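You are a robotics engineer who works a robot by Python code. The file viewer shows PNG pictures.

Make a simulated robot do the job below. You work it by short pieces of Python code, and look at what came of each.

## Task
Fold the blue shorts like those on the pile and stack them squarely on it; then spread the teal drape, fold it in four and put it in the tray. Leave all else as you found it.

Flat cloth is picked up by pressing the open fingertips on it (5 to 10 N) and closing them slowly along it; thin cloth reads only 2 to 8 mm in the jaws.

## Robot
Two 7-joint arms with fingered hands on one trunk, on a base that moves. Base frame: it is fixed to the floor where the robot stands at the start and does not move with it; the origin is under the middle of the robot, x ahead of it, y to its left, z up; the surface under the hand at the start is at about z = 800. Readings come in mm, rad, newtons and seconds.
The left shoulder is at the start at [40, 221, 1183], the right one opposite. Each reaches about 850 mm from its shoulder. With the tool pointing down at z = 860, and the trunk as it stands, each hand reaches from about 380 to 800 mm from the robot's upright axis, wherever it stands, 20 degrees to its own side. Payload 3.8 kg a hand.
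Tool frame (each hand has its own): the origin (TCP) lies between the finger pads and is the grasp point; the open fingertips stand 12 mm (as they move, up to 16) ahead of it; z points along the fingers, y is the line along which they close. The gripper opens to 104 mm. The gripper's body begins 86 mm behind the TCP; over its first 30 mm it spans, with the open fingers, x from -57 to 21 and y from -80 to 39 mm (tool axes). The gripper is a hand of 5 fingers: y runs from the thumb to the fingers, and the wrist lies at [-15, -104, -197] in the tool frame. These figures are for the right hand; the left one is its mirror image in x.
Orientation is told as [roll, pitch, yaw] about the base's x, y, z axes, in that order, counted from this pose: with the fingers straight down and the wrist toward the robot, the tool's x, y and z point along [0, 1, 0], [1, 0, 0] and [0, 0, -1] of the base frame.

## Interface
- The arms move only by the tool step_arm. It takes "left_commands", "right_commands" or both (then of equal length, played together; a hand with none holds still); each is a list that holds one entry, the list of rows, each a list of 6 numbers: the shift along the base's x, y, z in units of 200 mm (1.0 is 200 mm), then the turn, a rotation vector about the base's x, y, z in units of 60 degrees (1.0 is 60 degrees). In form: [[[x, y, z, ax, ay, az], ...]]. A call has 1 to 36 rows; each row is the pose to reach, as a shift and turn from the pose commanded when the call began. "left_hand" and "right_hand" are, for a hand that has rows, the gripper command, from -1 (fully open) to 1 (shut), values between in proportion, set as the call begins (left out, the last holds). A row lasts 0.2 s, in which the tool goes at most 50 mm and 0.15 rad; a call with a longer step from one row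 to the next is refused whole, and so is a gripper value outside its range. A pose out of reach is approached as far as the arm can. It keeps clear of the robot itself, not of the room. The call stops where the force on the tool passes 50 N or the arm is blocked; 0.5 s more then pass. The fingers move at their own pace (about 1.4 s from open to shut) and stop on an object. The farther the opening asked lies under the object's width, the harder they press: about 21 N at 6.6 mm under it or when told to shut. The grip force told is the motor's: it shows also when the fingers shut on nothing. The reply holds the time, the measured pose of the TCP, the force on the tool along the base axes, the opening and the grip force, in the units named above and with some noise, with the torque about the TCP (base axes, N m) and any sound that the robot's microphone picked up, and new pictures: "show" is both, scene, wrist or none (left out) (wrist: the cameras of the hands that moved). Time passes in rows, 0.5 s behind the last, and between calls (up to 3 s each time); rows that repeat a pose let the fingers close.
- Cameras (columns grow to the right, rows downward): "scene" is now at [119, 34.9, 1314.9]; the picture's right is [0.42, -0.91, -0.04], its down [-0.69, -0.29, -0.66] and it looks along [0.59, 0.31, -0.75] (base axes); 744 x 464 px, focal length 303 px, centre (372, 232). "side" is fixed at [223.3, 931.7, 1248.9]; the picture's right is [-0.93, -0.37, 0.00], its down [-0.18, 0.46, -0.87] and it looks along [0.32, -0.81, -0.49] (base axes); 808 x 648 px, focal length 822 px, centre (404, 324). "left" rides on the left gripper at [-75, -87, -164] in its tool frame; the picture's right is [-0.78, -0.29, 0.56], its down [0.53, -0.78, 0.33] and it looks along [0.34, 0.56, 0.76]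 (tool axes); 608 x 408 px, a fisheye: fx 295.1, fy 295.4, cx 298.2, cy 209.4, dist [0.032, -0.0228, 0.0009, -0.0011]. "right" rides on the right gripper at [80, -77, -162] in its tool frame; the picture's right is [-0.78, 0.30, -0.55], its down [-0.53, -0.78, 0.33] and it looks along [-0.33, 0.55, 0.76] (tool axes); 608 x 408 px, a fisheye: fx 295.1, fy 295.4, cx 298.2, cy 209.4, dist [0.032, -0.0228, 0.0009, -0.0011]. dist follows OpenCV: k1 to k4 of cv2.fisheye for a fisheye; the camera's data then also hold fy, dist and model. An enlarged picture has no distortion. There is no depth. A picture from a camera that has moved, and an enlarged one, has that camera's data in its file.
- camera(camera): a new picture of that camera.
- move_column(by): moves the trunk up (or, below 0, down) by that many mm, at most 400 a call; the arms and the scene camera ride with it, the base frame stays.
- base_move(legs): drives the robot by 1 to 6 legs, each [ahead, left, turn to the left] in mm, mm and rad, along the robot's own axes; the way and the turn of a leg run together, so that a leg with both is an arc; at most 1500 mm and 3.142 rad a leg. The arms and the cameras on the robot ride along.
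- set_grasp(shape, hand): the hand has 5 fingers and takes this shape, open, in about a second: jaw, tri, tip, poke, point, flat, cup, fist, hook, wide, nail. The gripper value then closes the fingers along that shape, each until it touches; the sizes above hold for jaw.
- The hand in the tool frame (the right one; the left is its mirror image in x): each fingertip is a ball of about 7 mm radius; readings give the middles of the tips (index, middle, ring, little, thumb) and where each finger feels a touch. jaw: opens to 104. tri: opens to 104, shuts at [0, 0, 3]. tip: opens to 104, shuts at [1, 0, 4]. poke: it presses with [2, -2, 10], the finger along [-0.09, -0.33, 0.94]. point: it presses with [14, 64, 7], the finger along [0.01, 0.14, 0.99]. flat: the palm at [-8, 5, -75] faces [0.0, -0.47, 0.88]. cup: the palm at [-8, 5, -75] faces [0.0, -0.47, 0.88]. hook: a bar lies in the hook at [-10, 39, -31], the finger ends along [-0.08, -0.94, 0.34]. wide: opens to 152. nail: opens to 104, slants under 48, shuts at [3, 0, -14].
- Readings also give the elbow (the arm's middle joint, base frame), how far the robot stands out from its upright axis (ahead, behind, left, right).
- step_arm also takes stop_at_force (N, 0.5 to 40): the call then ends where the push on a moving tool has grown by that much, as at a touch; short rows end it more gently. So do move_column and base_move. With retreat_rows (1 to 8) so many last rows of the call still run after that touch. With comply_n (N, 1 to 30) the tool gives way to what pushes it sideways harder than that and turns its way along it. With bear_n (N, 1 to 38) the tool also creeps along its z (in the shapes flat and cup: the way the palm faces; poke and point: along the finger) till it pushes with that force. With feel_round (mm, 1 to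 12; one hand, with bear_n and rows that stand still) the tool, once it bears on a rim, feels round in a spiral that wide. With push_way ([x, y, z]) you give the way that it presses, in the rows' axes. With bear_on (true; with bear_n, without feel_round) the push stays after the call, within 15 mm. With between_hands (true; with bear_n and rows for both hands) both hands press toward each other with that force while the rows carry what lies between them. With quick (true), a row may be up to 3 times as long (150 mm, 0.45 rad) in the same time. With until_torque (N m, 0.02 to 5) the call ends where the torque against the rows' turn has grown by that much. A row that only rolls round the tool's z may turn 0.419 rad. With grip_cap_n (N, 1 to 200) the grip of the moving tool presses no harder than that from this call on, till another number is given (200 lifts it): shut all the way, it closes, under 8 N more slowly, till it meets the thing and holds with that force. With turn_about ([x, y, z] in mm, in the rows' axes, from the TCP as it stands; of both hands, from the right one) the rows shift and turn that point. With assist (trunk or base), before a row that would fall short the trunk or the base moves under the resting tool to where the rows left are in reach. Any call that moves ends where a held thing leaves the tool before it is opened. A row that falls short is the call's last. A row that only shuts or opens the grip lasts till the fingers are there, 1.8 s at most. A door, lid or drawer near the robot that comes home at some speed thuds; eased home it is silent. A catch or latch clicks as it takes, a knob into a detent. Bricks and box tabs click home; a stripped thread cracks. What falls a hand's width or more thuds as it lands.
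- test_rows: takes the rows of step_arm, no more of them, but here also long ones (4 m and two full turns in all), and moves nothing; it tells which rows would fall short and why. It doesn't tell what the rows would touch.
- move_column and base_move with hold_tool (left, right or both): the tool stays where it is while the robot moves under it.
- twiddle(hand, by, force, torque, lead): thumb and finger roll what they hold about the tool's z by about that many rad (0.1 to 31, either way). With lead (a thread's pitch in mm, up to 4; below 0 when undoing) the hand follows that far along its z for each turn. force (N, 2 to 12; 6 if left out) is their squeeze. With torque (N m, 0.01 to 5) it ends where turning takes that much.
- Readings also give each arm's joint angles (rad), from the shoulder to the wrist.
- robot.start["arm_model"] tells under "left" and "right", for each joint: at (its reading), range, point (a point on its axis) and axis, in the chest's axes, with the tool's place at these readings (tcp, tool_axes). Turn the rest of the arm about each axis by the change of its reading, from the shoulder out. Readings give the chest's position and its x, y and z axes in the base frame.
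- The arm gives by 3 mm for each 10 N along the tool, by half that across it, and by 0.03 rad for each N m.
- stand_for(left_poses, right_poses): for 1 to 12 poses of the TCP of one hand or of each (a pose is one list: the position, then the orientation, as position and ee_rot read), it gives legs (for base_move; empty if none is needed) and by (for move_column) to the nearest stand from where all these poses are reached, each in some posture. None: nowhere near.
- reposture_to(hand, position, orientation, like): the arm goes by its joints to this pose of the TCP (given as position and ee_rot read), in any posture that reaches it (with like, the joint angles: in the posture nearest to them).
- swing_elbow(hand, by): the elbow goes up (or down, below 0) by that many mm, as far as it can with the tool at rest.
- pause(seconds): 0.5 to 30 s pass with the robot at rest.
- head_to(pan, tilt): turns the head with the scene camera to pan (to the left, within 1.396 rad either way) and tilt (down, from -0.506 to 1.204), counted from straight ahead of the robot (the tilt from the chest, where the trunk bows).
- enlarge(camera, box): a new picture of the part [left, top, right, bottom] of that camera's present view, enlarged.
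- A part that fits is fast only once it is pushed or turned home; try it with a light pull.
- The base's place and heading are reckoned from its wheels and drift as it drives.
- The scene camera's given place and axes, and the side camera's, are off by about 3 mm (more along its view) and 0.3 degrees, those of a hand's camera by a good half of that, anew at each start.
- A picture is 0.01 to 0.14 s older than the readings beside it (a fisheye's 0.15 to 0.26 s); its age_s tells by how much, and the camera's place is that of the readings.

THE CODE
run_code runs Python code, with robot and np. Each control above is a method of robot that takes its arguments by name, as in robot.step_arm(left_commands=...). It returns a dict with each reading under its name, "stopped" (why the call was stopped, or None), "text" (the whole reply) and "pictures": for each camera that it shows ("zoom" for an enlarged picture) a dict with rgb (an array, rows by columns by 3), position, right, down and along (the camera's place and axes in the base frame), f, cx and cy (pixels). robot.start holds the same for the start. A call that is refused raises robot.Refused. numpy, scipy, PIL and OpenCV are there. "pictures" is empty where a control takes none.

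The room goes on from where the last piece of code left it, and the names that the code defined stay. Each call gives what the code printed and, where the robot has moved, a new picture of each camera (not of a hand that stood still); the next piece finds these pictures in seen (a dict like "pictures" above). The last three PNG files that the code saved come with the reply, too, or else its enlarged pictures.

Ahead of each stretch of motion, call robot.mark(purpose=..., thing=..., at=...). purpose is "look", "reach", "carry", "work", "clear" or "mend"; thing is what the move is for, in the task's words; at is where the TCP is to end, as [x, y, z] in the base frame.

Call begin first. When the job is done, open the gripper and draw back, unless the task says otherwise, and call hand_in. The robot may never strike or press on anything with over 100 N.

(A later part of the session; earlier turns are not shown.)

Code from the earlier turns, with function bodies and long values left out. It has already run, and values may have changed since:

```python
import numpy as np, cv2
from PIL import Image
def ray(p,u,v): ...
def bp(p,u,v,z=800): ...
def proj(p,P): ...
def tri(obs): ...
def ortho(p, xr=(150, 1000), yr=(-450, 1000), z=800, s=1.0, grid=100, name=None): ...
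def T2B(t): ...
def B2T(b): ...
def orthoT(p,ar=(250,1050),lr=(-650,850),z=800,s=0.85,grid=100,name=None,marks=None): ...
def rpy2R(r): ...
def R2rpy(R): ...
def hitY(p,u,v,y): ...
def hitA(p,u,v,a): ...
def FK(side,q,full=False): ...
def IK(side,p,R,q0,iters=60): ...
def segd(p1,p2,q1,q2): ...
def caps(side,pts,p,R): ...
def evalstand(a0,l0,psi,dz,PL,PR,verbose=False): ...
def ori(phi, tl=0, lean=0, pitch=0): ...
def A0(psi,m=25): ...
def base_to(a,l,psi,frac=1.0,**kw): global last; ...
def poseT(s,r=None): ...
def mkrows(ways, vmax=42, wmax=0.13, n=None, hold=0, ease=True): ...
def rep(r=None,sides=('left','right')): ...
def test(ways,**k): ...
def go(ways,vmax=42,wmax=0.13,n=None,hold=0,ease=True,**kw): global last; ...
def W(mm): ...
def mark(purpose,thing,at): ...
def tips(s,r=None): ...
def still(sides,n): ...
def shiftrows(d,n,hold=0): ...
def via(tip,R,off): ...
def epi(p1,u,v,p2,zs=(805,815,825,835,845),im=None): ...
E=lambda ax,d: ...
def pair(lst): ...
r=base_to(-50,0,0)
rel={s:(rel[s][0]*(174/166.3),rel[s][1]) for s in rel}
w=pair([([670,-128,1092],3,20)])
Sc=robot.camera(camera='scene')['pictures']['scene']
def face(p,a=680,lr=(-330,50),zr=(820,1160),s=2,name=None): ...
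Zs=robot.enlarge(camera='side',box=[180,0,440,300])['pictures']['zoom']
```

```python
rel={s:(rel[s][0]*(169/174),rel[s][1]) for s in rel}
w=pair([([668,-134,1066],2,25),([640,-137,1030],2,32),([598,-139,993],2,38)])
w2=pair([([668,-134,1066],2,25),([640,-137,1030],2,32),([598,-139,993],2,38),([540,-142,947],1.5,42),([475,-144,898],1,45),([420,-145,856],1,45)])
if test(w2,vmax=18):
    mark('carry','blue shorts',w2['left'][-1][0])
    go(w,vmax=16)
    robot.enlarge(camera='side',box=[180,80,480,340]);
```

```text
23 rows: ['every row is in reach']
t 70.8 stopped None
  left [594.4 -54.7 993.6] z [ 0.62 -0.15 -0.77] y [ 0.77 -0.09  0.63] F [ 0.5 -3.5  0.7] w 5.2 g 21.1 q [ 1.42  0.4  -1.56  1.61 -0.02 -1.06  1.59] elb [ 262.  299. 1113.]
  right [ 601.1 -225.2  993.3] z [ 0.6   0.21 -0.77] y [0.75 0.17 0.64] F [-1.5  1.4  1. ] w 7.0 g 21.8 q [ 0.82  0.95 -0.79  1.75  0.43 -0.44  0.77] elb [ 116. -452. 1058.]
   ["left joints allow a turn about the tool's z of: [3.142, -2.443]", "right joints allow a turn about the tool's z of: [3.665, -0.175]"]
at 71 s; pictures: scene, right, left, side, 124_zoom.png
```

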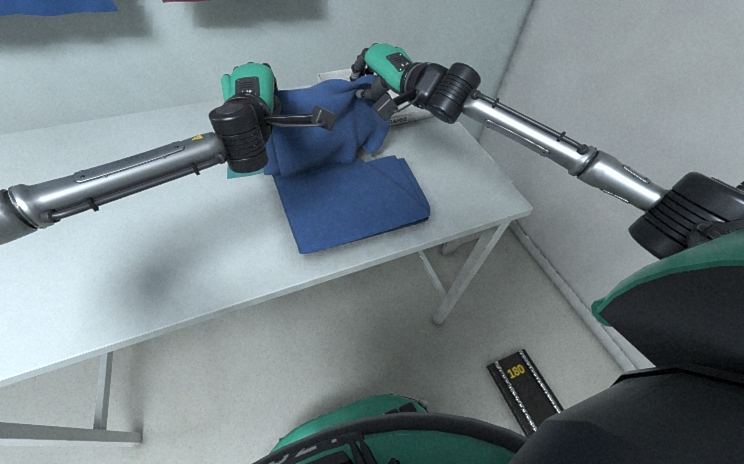

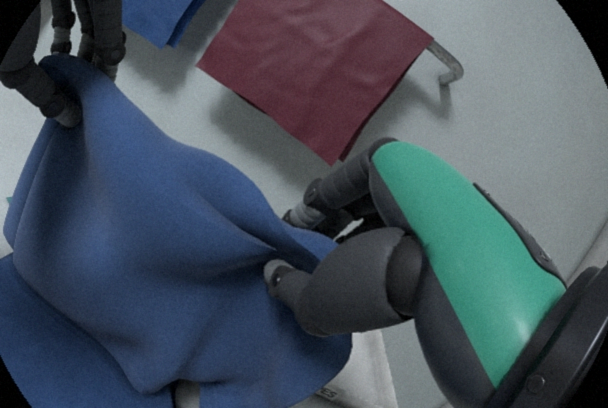

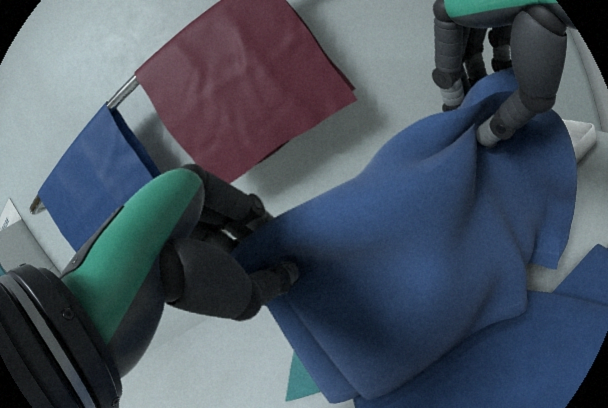

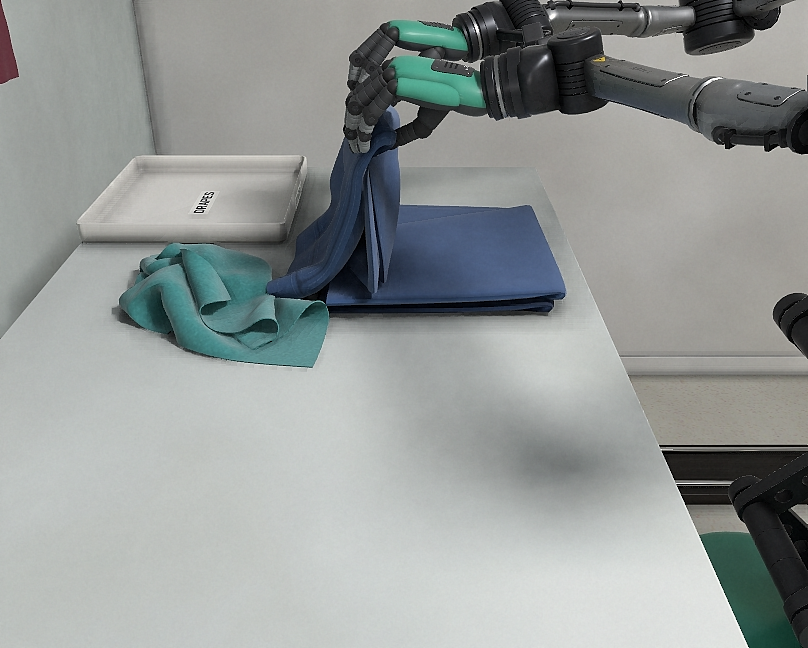

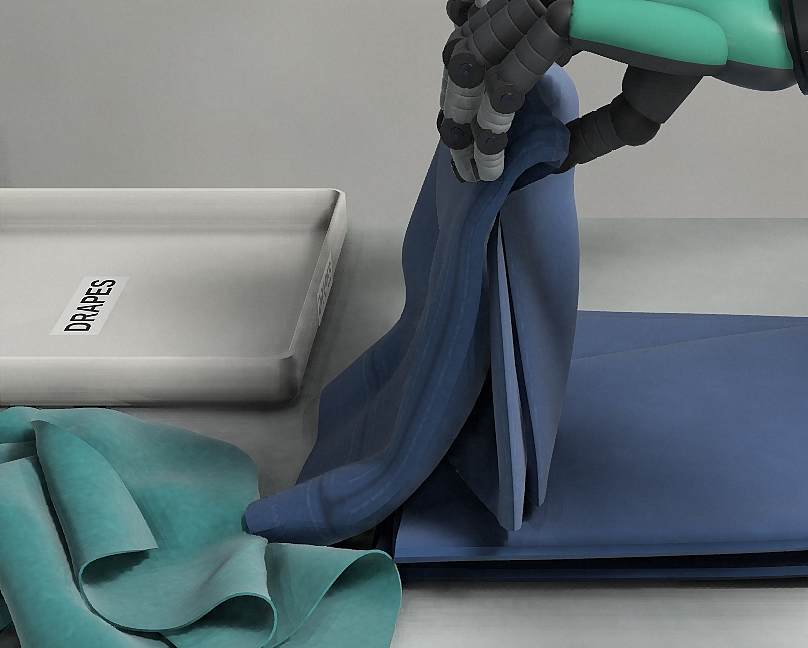

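```python
rel={s:(rel[s][0]*(167/169),rel[s][1]) for s in rel}
w=pair([([560,-141,970],1.5,41),([515,-143,936],1.5,43),([470,-144,897],1,45),([428,-145,860],1,45)])
if test(w,vmax=16):
    go(w,vmax=16)
    robot.enlarge(camera='side',box=[260,150,620,380]);
    Sc=robot.enlarge(camera='scene',box=[220,100,460,290])['pictures']['zoom']
```

```text
16 rows: ['every row is in reach']
t 74.7 stopped None
  left [427.  -60.9 860.3] z [ 0.7  -0.16 -0.7 ] y [ 0.69 -0.1   0.71] F [ 0.9 -1.3  1.5] w 5.2 g 20.9 q [ 1.09  0.43 -1.83  1.89 -0.59 -1.42  1.86] elb [ 219.  310. 1026.]
  right [ 429.1 -229.7  860.3] z [ 0.69  0.19 -0.7 ] y [0.68 0.16 0.72] F [-0.4 -0.6  1.4] w 7.0 g 21.3 q [-0.3   0.69 -0.11  2.09 -0.44 -0.15  1.04] elb [ -83. -406.  964.]
   ["left joints allow a turn about the tool's z of: [6.109, -2.269]", "right joints allow a turn about the tool's z of: [1.047, -4.538]"]
at 75 s; pictures: scene, right, left, side, 128_zoom.png, 129_zoom.png
```

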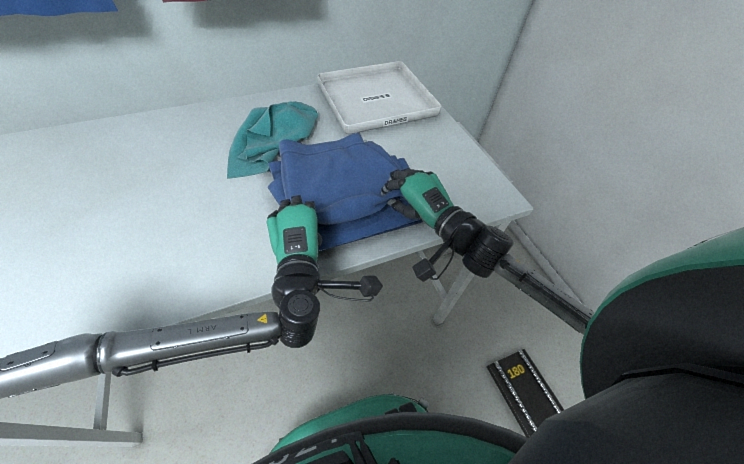

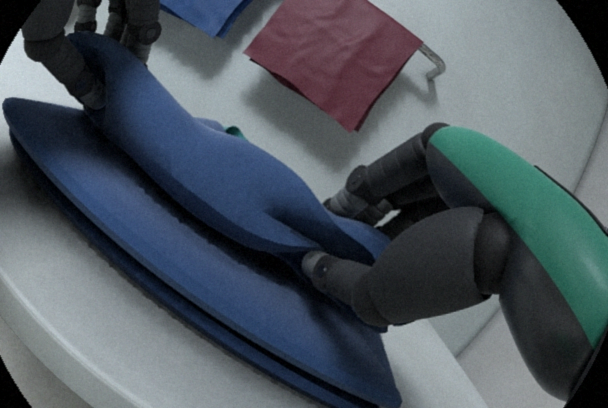

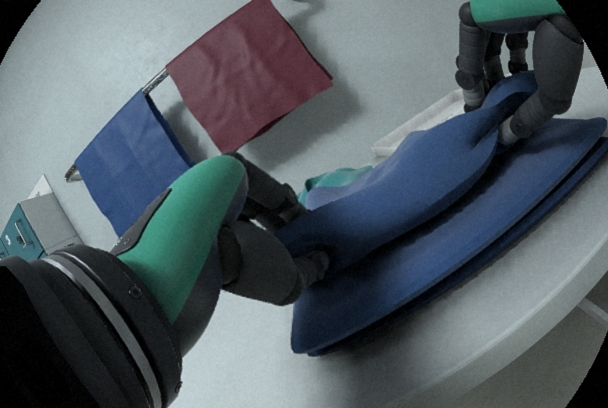

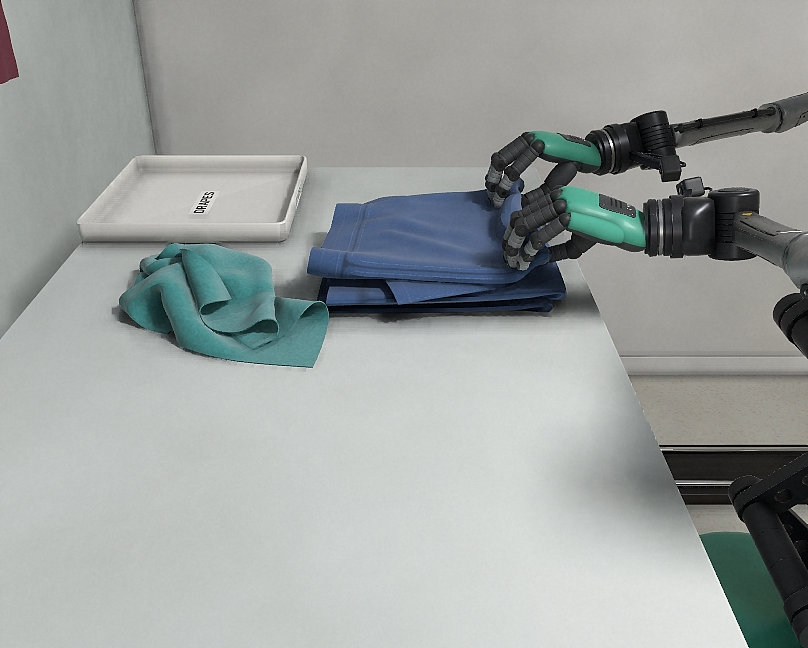

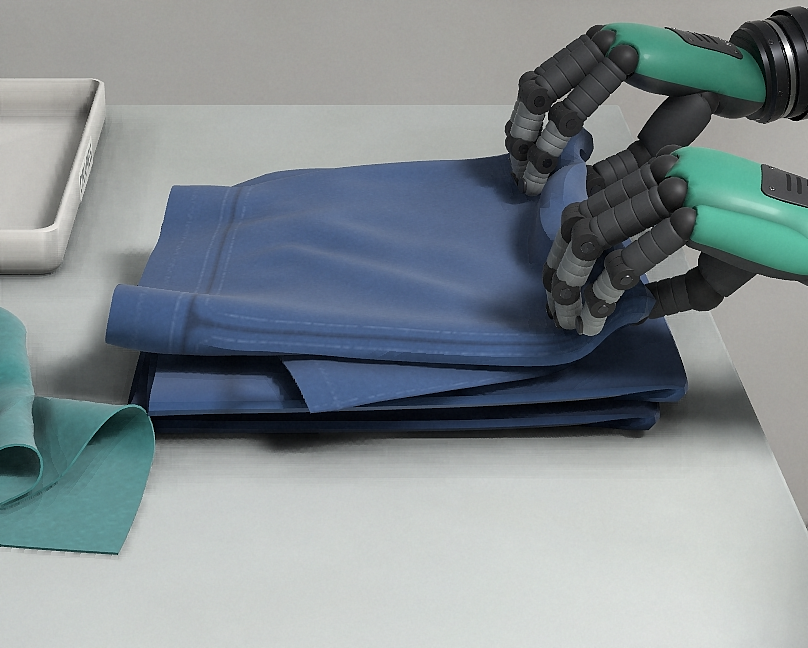

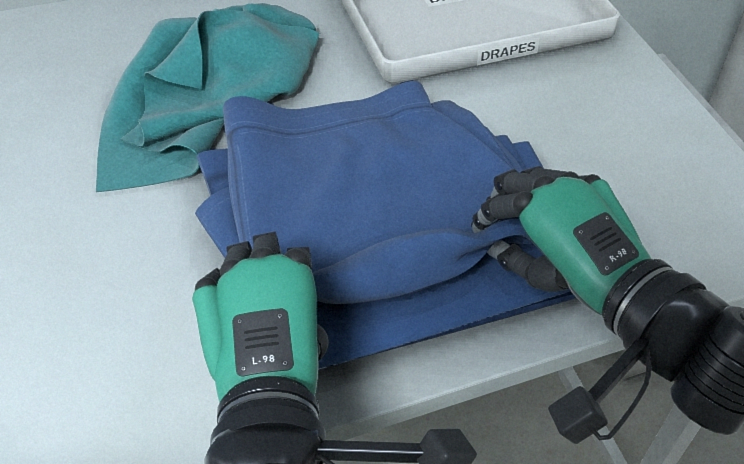

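```python
Zs=robot.enlarge(camera='side',box=[260,150,620,380])['pictures']['zoom']
for nm,o in {'waist fold top':[(Zs,120,285),(Sc,232,98)],'waist outer':[(Zs,172,186),(Sc,420,82)],'leg inner':[(Zs,311,412),(Sc,194,212)],'pile far left':[(Zs,146,412),(Sc,198,153)]}.items():
    X,e=tri(o);print(nm,np.round(B2T(X)),e)
a=orthoT(Sc,ar=(330,720),lr=(-370,30),z=823,s=1.6,grid=50)
b=orthoT(Sc,ar=(330,720),lr=(-370,30),z=843,s=1.6,grid=50)
Image.fromarray(np.hstack([a,b])).save('o.png')
```

```text
waist fold top [652. -60. 872.] [0.8, 0.8]
waist outer [ 639. -237.  856.] [1.5, 1.5]
leg inner [558.   0. 833.] [2.5, 2.5]
pile far left [639. -16. 826.] [3.6, 3.6]
at 75 s; pictures: o.png
```

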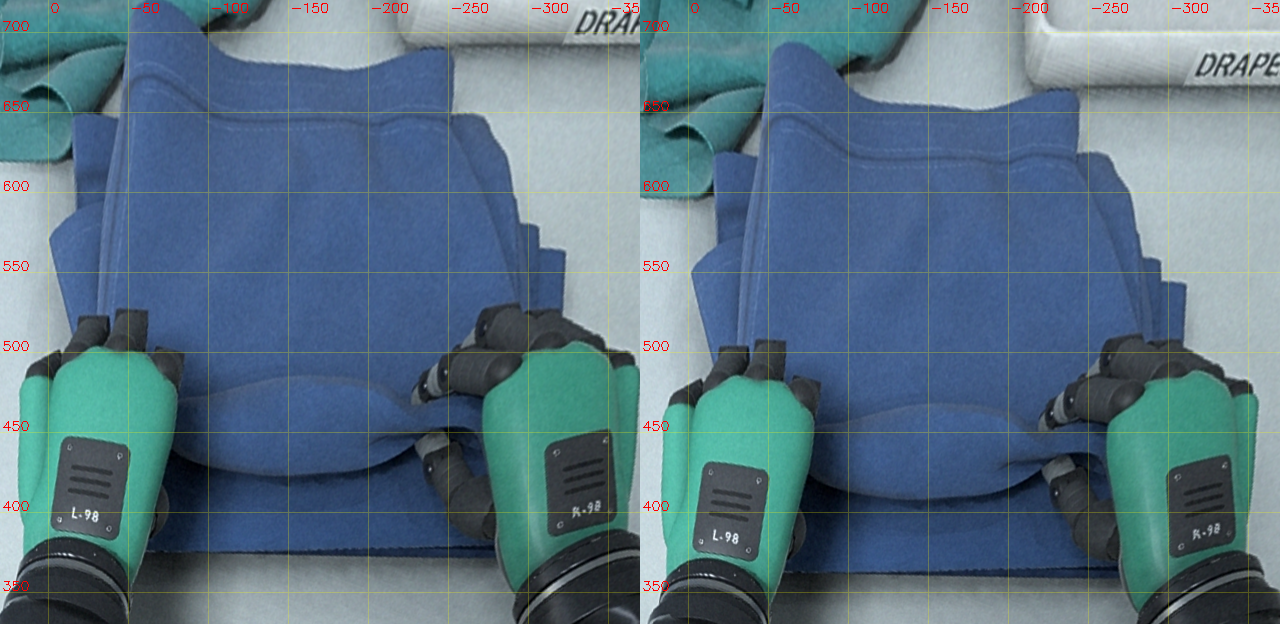

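```python
go(pair([([420,-151,855],1,45)]),n=3)
pL,RL=poseT('left');pR,RR=poseT('right')
mark('clear','blue shorts',pL+[-70,10,40])
go({'left':[(pL+RL[:,1]*28,RL)],'right':[(pR+RR[:,1]*28,RR)]},n=4,ease=False,left_hand=W(62),right_hand=W(62))
robot.enlarge(camera='side',box=[400,150,620,330]);
```

```text
t 75.8 stopped None
  left [418.  -67.1 855. ] z [ 0.7  -0.16 -0.69] y [ 0.68 -0.11  0.72] F [ 1.1 -0.3  2. ] w 5.2 g 20.8 q [ 1.07  0.41 -1.84  1.88 -0.62 -1.44  1.86] elb [ 217.  304. 1020.]
  right [ 421.5 -233.8  854.6] z [ 0.69  0.19 -0.7 ] y [0.68 0.16 0.72] F [-0.4 -0.4  1.9] w 6.5 g 21.0 q [-0.34  0.67 -0.08  2.09 -0.45 -0.12  1.03] elb [ -92. -403.  964.]
   ["left joints allow a turn about the tool's z of: [2.094, -2.094]", "right joints allow a turn about the tool's z of: [1.047, -4.363]"]
t 77.2 stopped None
  left [436.3 -70.6 876.3] z [ 0.7  -0.16 -0.69] y [ 0.68 -0.11  0.72] F [ 0.3 -1.   2.1] w 64.8 g 0.1 q [ 1.13  0.41 -1.81  1.88 -0.56 -1.41  1.83] elb [ 226.  304. 1032.]
  right [ 439.3 -229.8  875.1] z [ 0.69  0.19 -0.7 ] y [0.68 0.16 0.72] F [-1.5 -1.2  3.9] w 65.5 g 0.0 q [-0.25  0.74 -0.13  2.1  -0.4  -0.2   1.05] elb [ -69. -418.  970.]
   ['left_touch: [-, -, -, -, [-4.6, -49.0, 11.7]]', 'right_touch: [-, -, -, -, [4.1, -47.0, 10.9]]', "left joints allow a turn about the tool's z of: [6.109, -2.269]", "right joints allow a turn about the tool's z of: [1.047, -4.538]"]
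at 77 s; pictures: scene, right, left, side, 134_zoom.png
```

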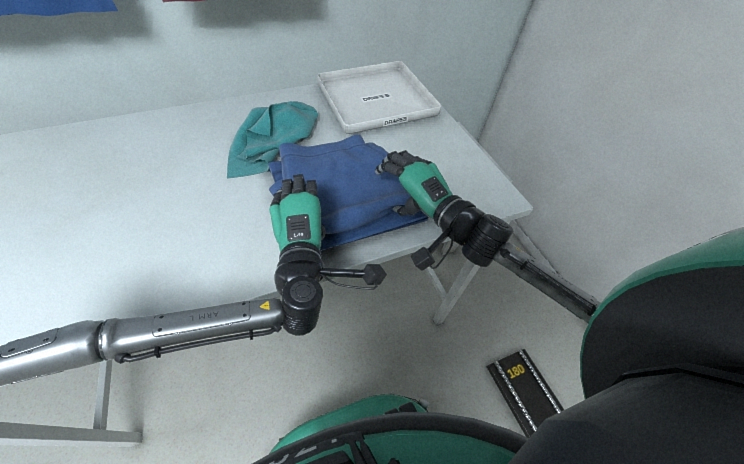

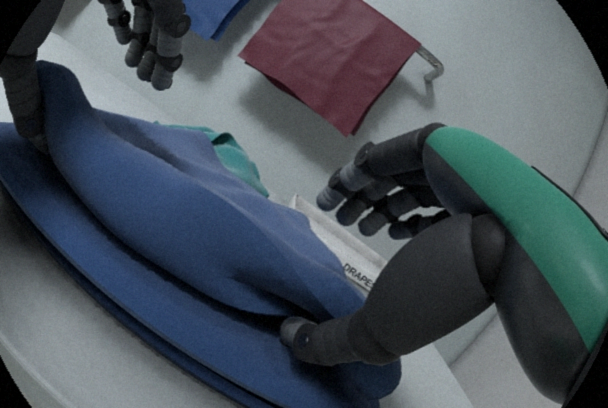

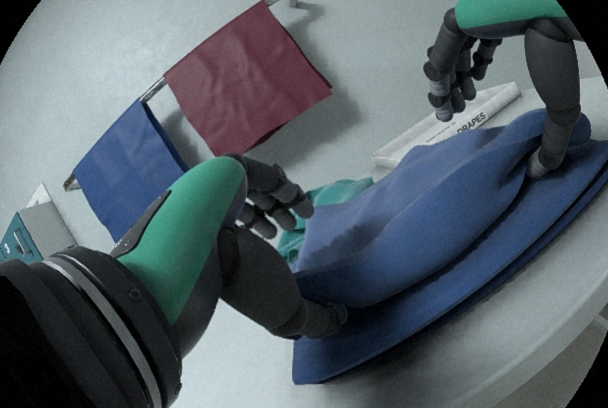

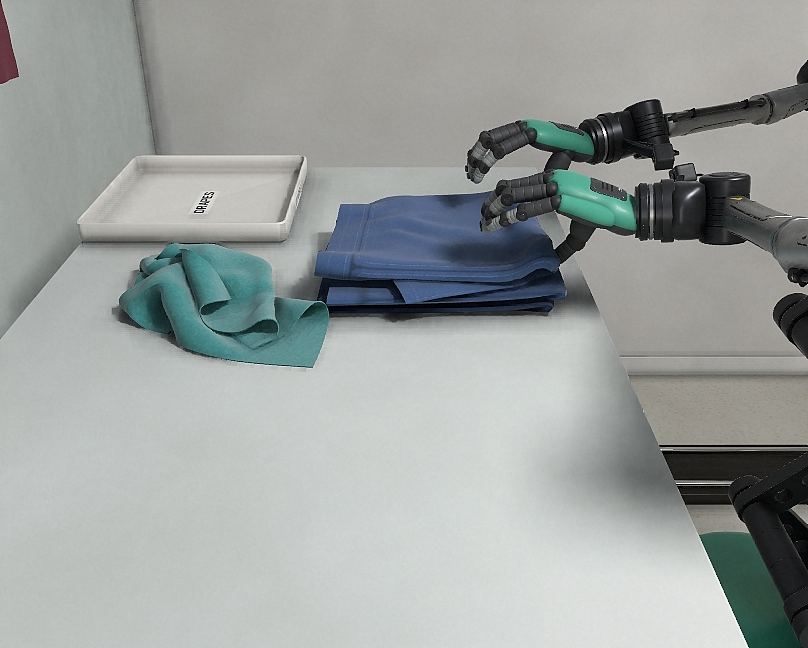

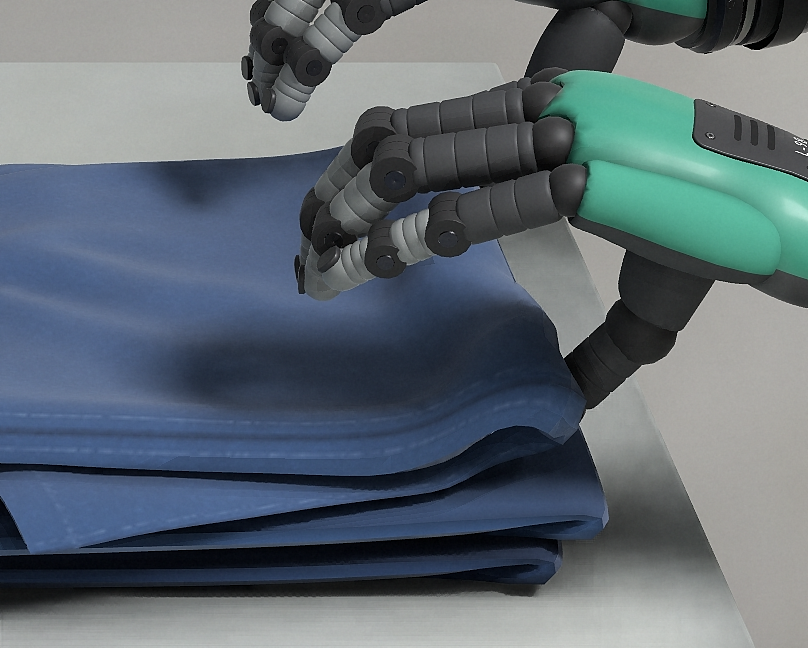

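```python
pL,RL=poseT('left');pR,RR=poseT('right')
w={'left':[(pL+[-6,0,6],RL),(pL+[-45,0,12],RL),(pL+[-62,15,55],RL)],'right':[(pR+[-6,0,6],RR),(pR+[-45,0,12],RR),(pR+[-62,-5,55],RR)]}
if test(w,vmax=16):
    go(w,vmax=16)
    Zs=robot.enlarge(camera='side',box=[280,160,600,340])['pictures']['zoom']
    Sc=robot.enlarge(camera='scene',box=[220,100,460,290])['pictures']['zoom']
```

```text
7 rows: ['every row is in reach']
t 79.1 stopped None
  left [374.3 -55.5 931. ] z [ 0.7  -0.16 -0.69] y [ 0.68 -0.11  0.72] F [ 0.2 -0.7  1.6] w 61.0 g 0.0 q [ 1.15  0.48 -1.81  2.19 -0.54 -1.6   1.7 ] elb [ 224.  324. 1041.]
  right [ 378.  -235.1  929.5] z [ 0.69  0.19 -0.7 ] y [0.68 0.16 0.72] F [-1.4 -1.4  1.6] w 63.5 g 0.1 q [-0.6   0.83  0.14  2.4  -0.38 -0.26  1.12] elb [-124. -440. 1017.]
   ["left joints allow a turn about the tool's z of: [3.142, -1.571]", "right joints allow a turn about the tool's z of: [1.222, -5.061]"]
at 79 s; pictures: scene, right, left, side, 138_zoom.png, 139_zoom.png
```

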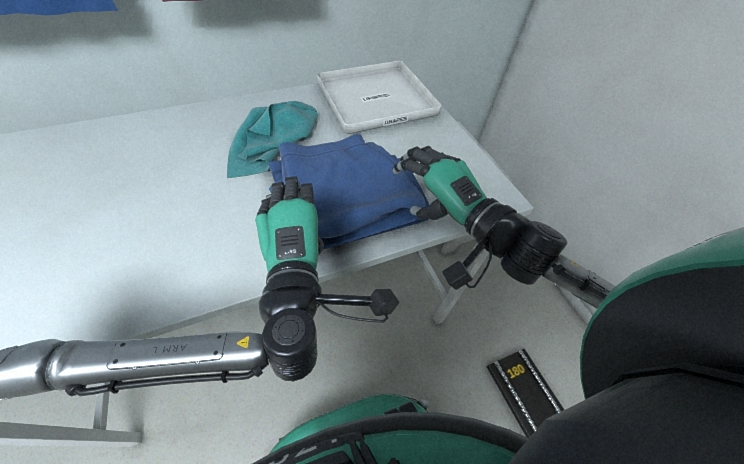

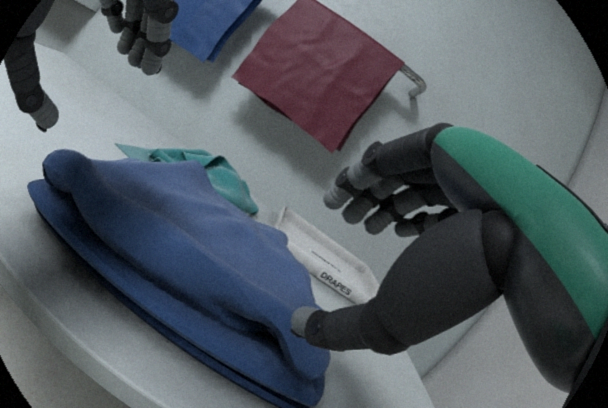

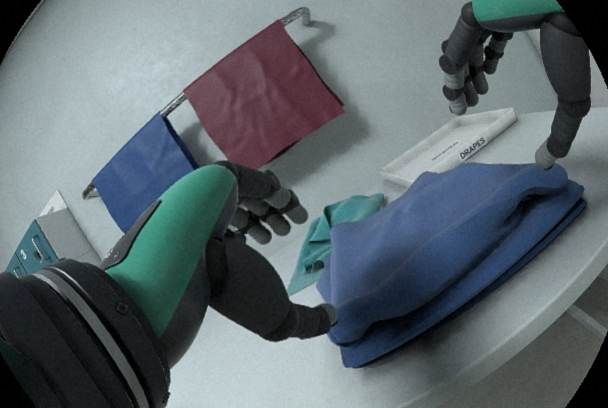

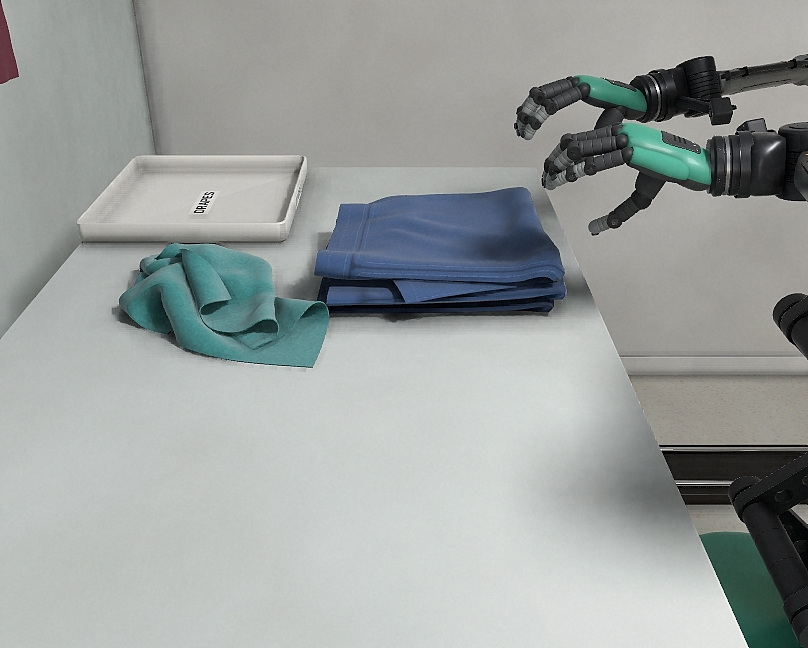

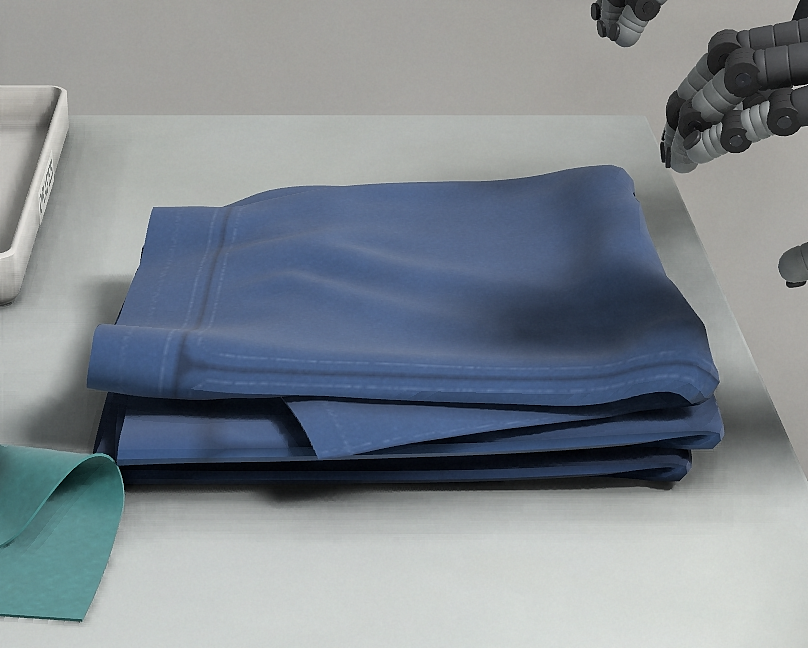

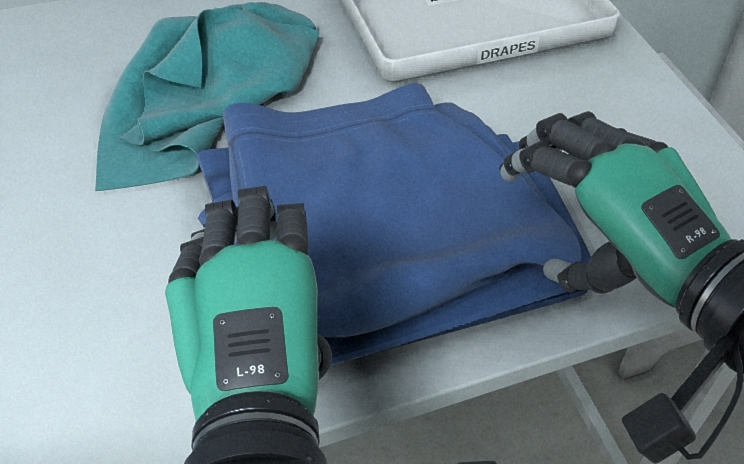

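```python
Ds=robot.enlarge(camera='side',box=[110,225,340,380])['pictures']['zoom']
Dc=robot.enlarge(camera='scene',box=[215,90,335,190])['pictures']['zoom']
Ds2=robot.enlarge(camera='side',box=[200,270,335,378])['pictures']['zoom']
```

```text
at 79 s; pictures: 141_zoom.png, 142_zoom.png, 143_zoom.png
```

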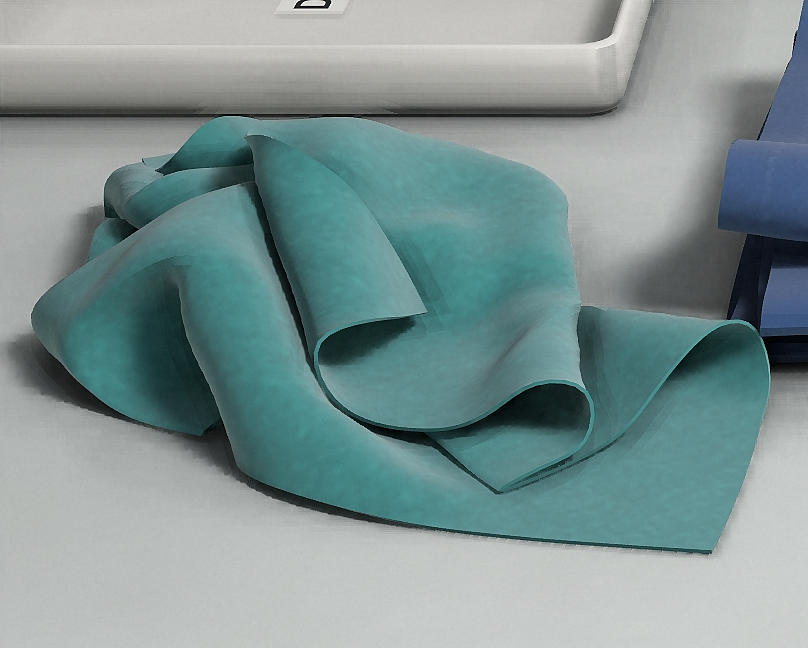

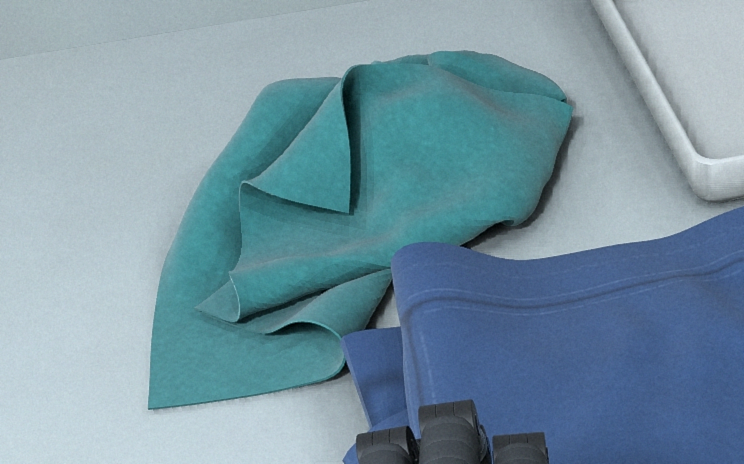

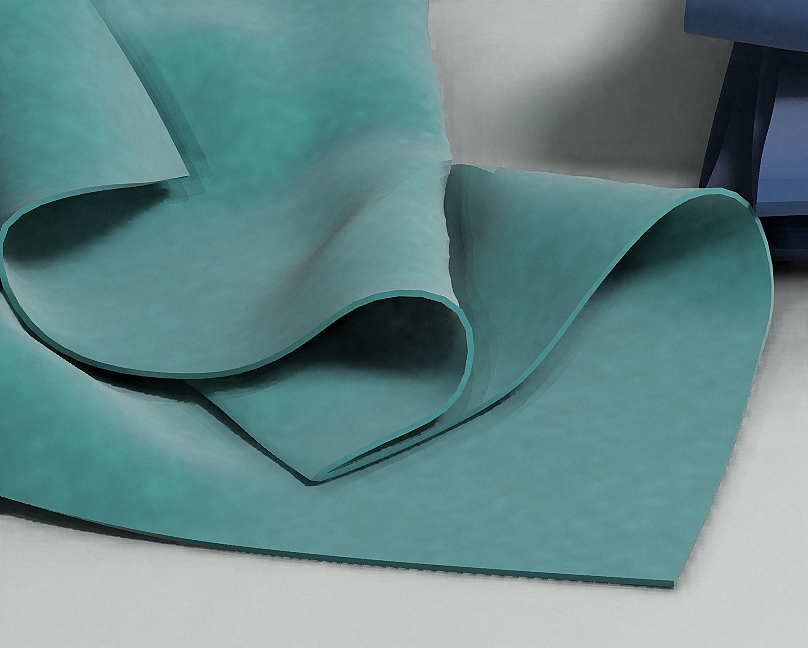

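```python
Ds3=robot.enlarge(camera='side',box=[160,235,295,343])['pictures']['zoom']
pts={'A':[(Ds,711,552),(Dc,149,408)],'loop1':[(Ds,745,322),(Dc,310,323)],'B':[(Ds,499,492),(Dc,196,308)],'loop2':[(Ds,560,382),(Dc,231,274)],'archtop':[(Ds,335,330),(Dc,243,182)],'C':[(Ds,426,314),(Dc,350,212)],'apex':[(Ds,248,136),(Dc,350,68)]}
X={}
for k,o in pts.items():
    x,e=tri(o);X[k]=B2T(x);print(k,np.round(X[k]),e)
a=orthoT(Dc,ar=(590,930),lr=(-220,120),z=840,s=2,grid=50)
Image.fromarray(a).save('o.png');Image.fromarray(Ds3['rgb']).save('d3.png')
```

```text
A [644.  82. 805.] [2.1, 2.1]
loop1 [641.  -3. 836.] [3.5, 3.5]
B [710.  52. 806.] [2.0, 2.0]
loop2 [694.  29. 832.] [3.8, 3.8]
archtop [762.  12. 839.] [1.4, 1.4]
C [746. -37. 819.] [2.1, 2.1]
apex [800. -58. 870.] [0.2, 0.2]
at 79 s; pictures: o.png, d3.png
```

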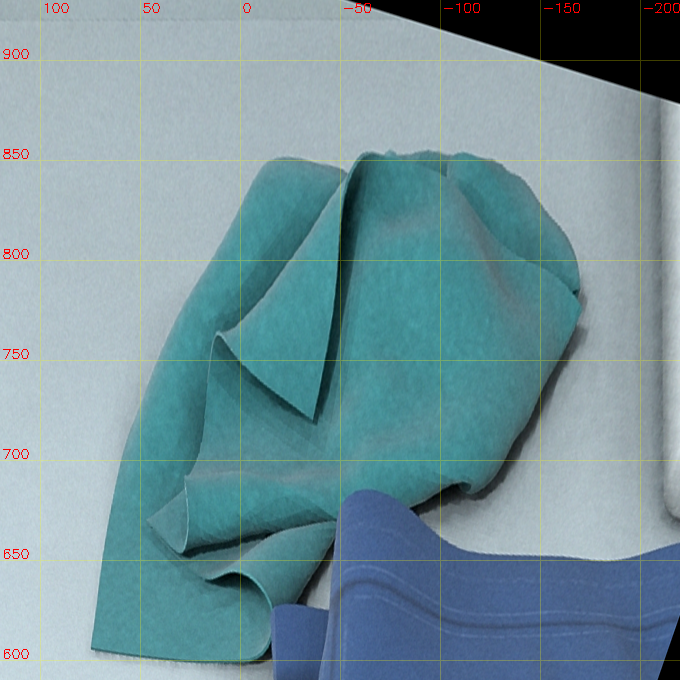

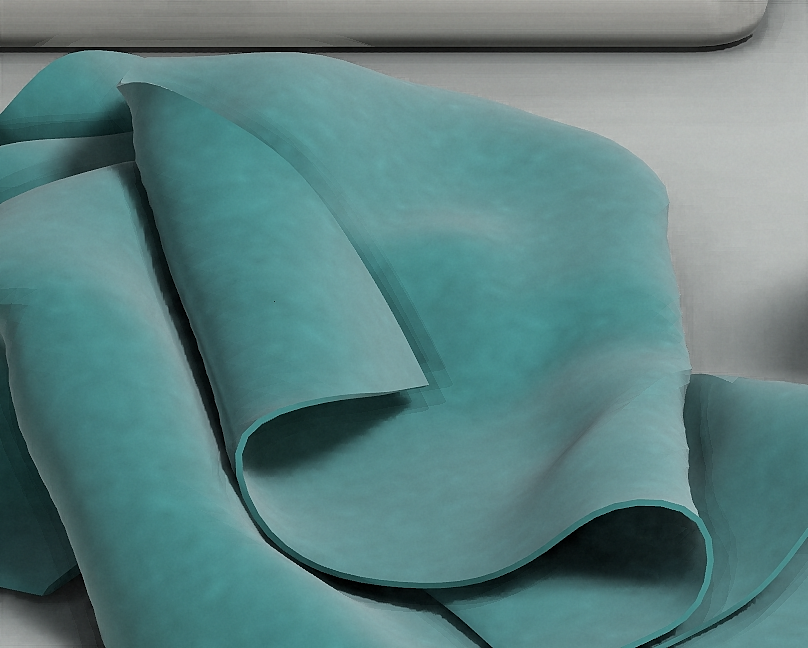

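```python
mark('reach','teal drape',[755,0,850])
r=base_to(70,245,0);rep()
Dc=robot.enlarge(camera='scene',box=[370,100,520,230])['pictures']['zoom']
```

```text
leg [1.21967e+02 2.45659e+02 1.90000e-02] stopped None -> base T [ 72. 240.] 0.0
t 81.4 stopped None
  left [500.1 197.1 930.3] z [ 0.7  -0.15 -0.69] y [ 0.69 -0.1   0.72] F [ 0.7 -0.4  1.5] w 61.0 g 0.0 q [ 1.15  0.48 -1.81  2.19 -0.54 -1.6   1.71] elb [ 341.  573. 1041.]
  right [507.1  17.5 929.7] z [ 0.69  0.2  -0.7 ] y [0.67 0.18 0.72] F [-1.8 -1.2  1.7] w 63.5 g 0.0 q [-0.6   0.83  0.13  2.4  -0.38 -0.26  1.12] elb [   8. -199. 1017.]
at 81 s; pictures: scene, right, left, side, 146_zoom.png
```

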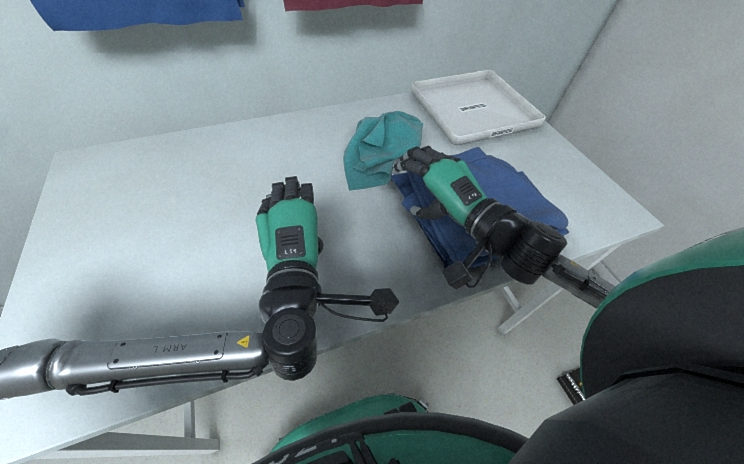

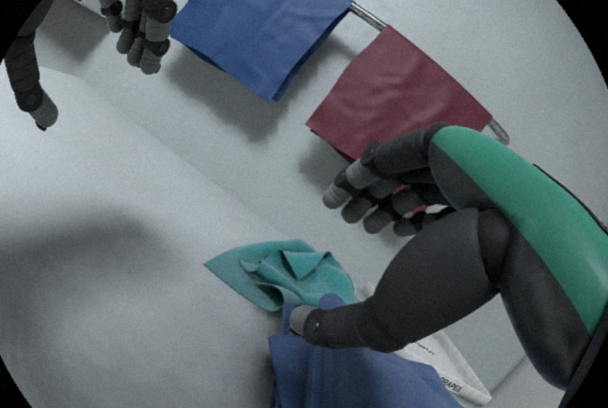

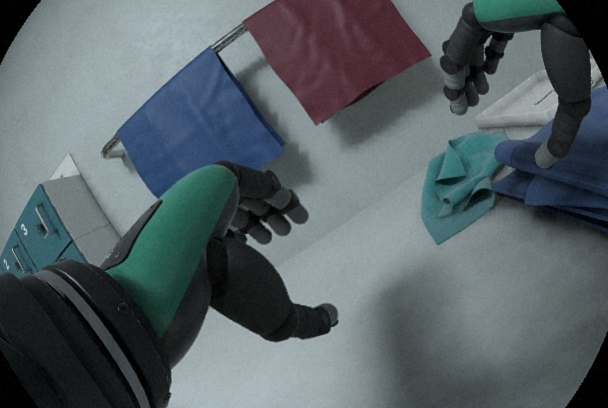

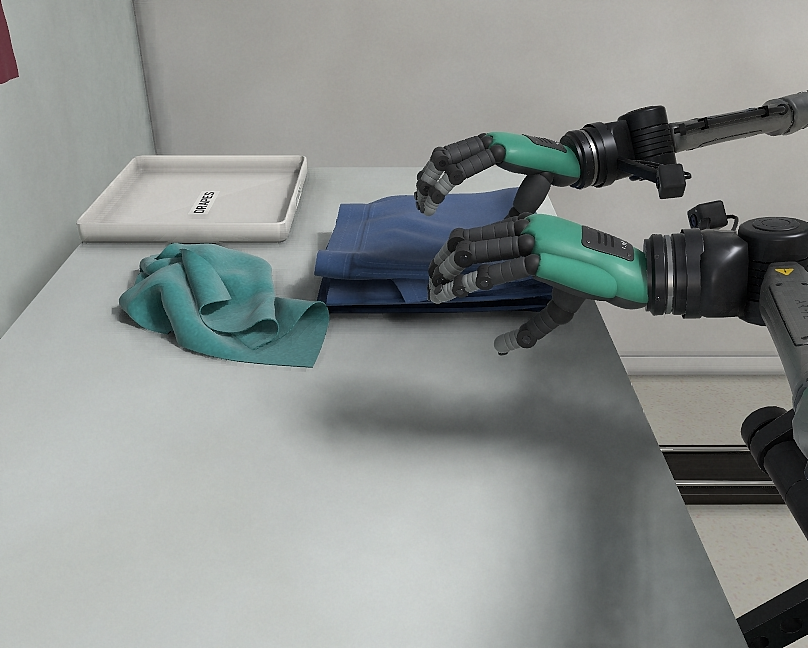

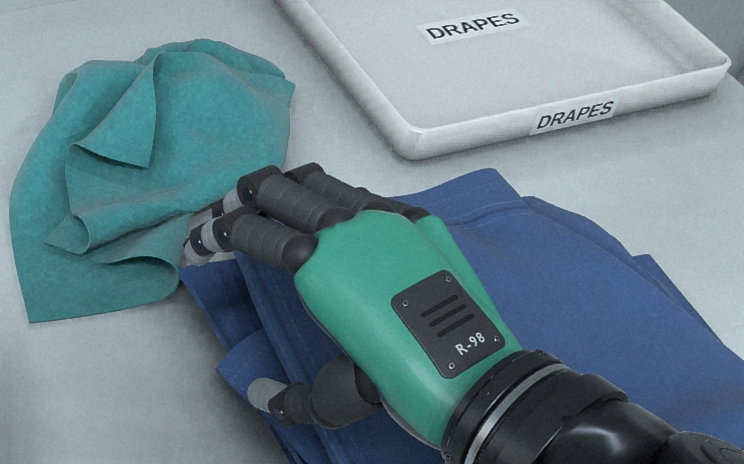

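```python
Dr=robot.enlarge(camera='right',box=[195,200,345,320])['pictures']['zoom']
Dl=robot.enlarge(camera='left',box=[405,120,525,255])['pictures']['zoom']
```

```text
at 81 s; pictures: 148_zoom.png, 149_zoom.png
```

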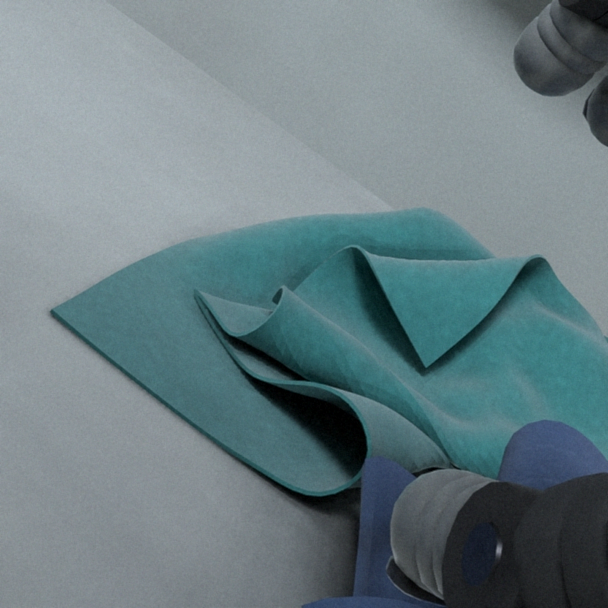

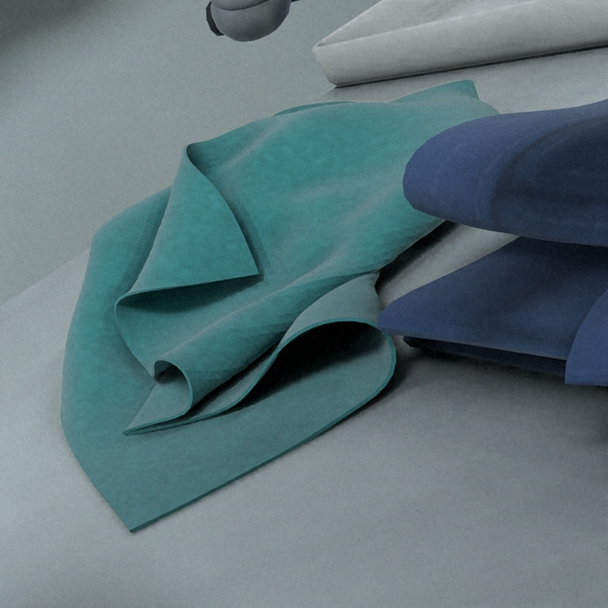

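```python
pts={'A':[(Dc,29,322),(Dr,51,312),(Dl,131,531)],'B':[(Dc,44,243),(Dr,195,290),(Dl,124,433)],'loop2':[(Dc,73,215),(Dr,283,287),(Dl,162,362)],'archtop':[(Dc,75,144),(Dr,355,247),(Dl,125,293)],'C':[(Dc,148,168),(Dr,426,367),(Dl,258,275)],'apex':[(Dc,160,54),(Dr,538,256),(Dl,189,145)],'waisttube':[(Dr,545,421),(Dl,425,145)]}
X={}
for k,o in pts.items():
    x,e=tri(o);X[k]=B2T(x);print(k,np.round(X[k]),e,'| hands only',np.round(B2T(tri(o[-2:])[0])))
# floor edge by epipolar matching
im=Dr['rgb'].copy();im2=Dc['rgb'].copy()
for u,v in [(116,315),(125,345),(140,365),(152,376),(160,287),(200,282)]:
    epi(Dl,u,v,Dr,zs=(805,815,825,835,845),im=im);epi(Dl,u,v,Dc,zs=(805,815,825,835,845),im=im2)
Image.fromarray(im).save('a.png');Image.fromarray(im2[:350,:350]).resize((700,700)).save('b.png')
```

```text
A [644.  86. 809.] [1.7, 1.2, 2.0] | hands only [642.  85. 810.]
B [705.  57. 813.] [1.1, 1.4, 1.9] | hands only [706.  56. 813.]
loop2 [706.  34. 830.] [3.6, 0.7, 3.4] | hands only [694.  34. 835.]
archtop [760.  16. 842.] [2.2, 3.0, 4.0] | hands only [743.  18. 847.]
C [743. -30. 824.] [0.2, 1.9, 2.0] | hands only [744. -30. 824.]
apex [795. -53. 874.] [2.1, 4.3, 2.6] | hands only [777. -46. 877.]
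waisttube [620. -35. 876.] [3.4, 3.4] | hands only [620. -35. 876.]
at 81 s; pictures: a.png, b.png
```

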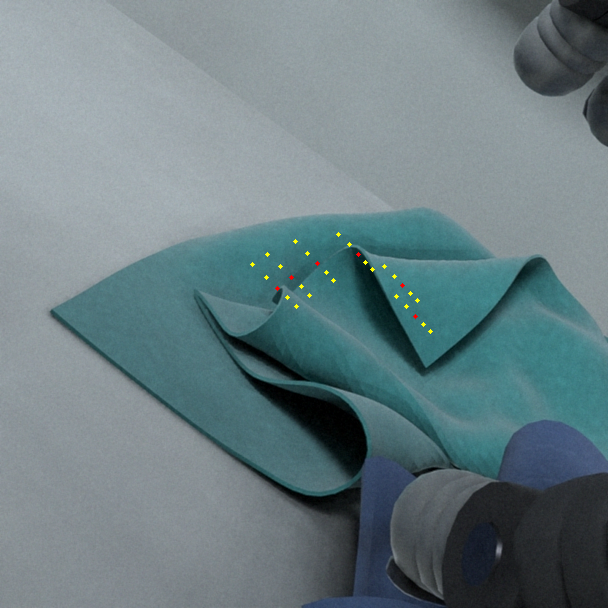

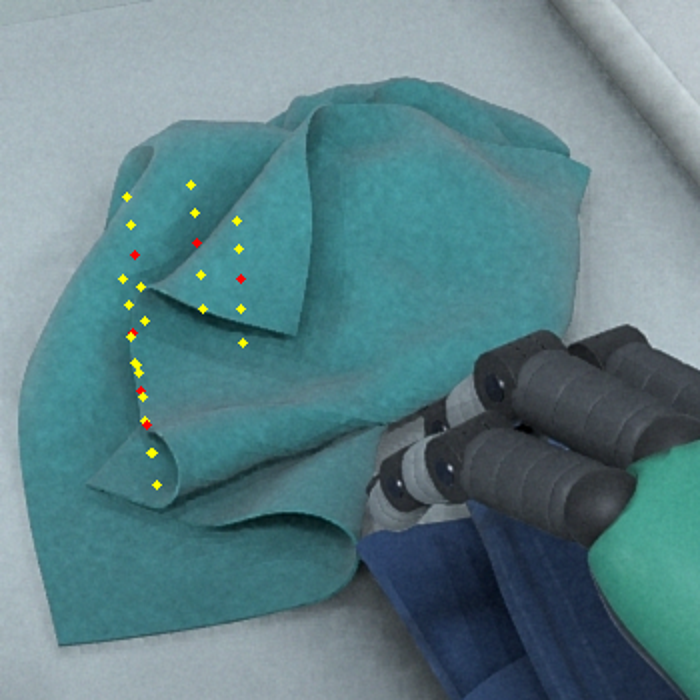

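```python
print(np.round(B2T(bp(Dl,160,287,843))),np.round(B2T(bp(Dl,200,282,835))))
RC=ori(-15,0,0,44);offT=[0,-37.5,2.3]
wr=[via([640,45,915],ori(-5,0,3,44),offT),via([718,10,860],RC,offT),via([736,4,831],RC,offT)]
wl=[([505,250,935],ori(-12,0,-6,30)),([510,275,925],ori(-20,0,-3,15)),([515,280,915],ori(-25,0,0,8))]
w={'right':wr,'left':wl}
if test(w):
    mark('reach','teal drape',wr[-1][0])
    go(w,right_hand=W(60),left_hand=W(45))
    print(np.round(tips('right')))
    Dr=robot.enlarge(camera='right',box=[200,150,420,390])['pictures']['zoom']
    Ds=robot.enlarge(camera='side',box=[150,215,330,360])['pictures']['zoom']
```

```text
[747.   4. 843.] [749. -11. 835.]
9 rows: ['every row is in reach']
t 83.7 stopped None
  right [760.2  -3.3 858.6] z [ 0.67 -0.18 -0.72] y [ 0.7  -0.19  0.69] F [-1.7 -1.5  1.8] w 60.8 g 0.0 q [ 0.46  0.3  -0.38  1.42 -0.78 -0.62  1.2 ] elb [235. -55. 930.]
  left [514.2 279.  915. ] z [ 0.13 -0.06 -0.99] y [ 0.9  -0.42  0.14] F [0.3 0.1 0.5] w 44.2 g 0.1 q [ 1.45  0.85 -1.64  2.23  0.59 -1.08  1.18] elb [ 317.  663. 1136.]
   ["left joints allow a turn about the tool's z of: [3.84, -1.92]", "right joints allow a turn about the tool's z of: [2.793, -1.222]"]
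[[790.  -5. 882.]
 [787. -22. 883.]
 [779. -37. 885.]
 [768. -49. 895.]
 [736.   3. 831.]]
at 84 s; pictures: scene, right, left, side, 152_zoom.png, 153_zoom.png
```

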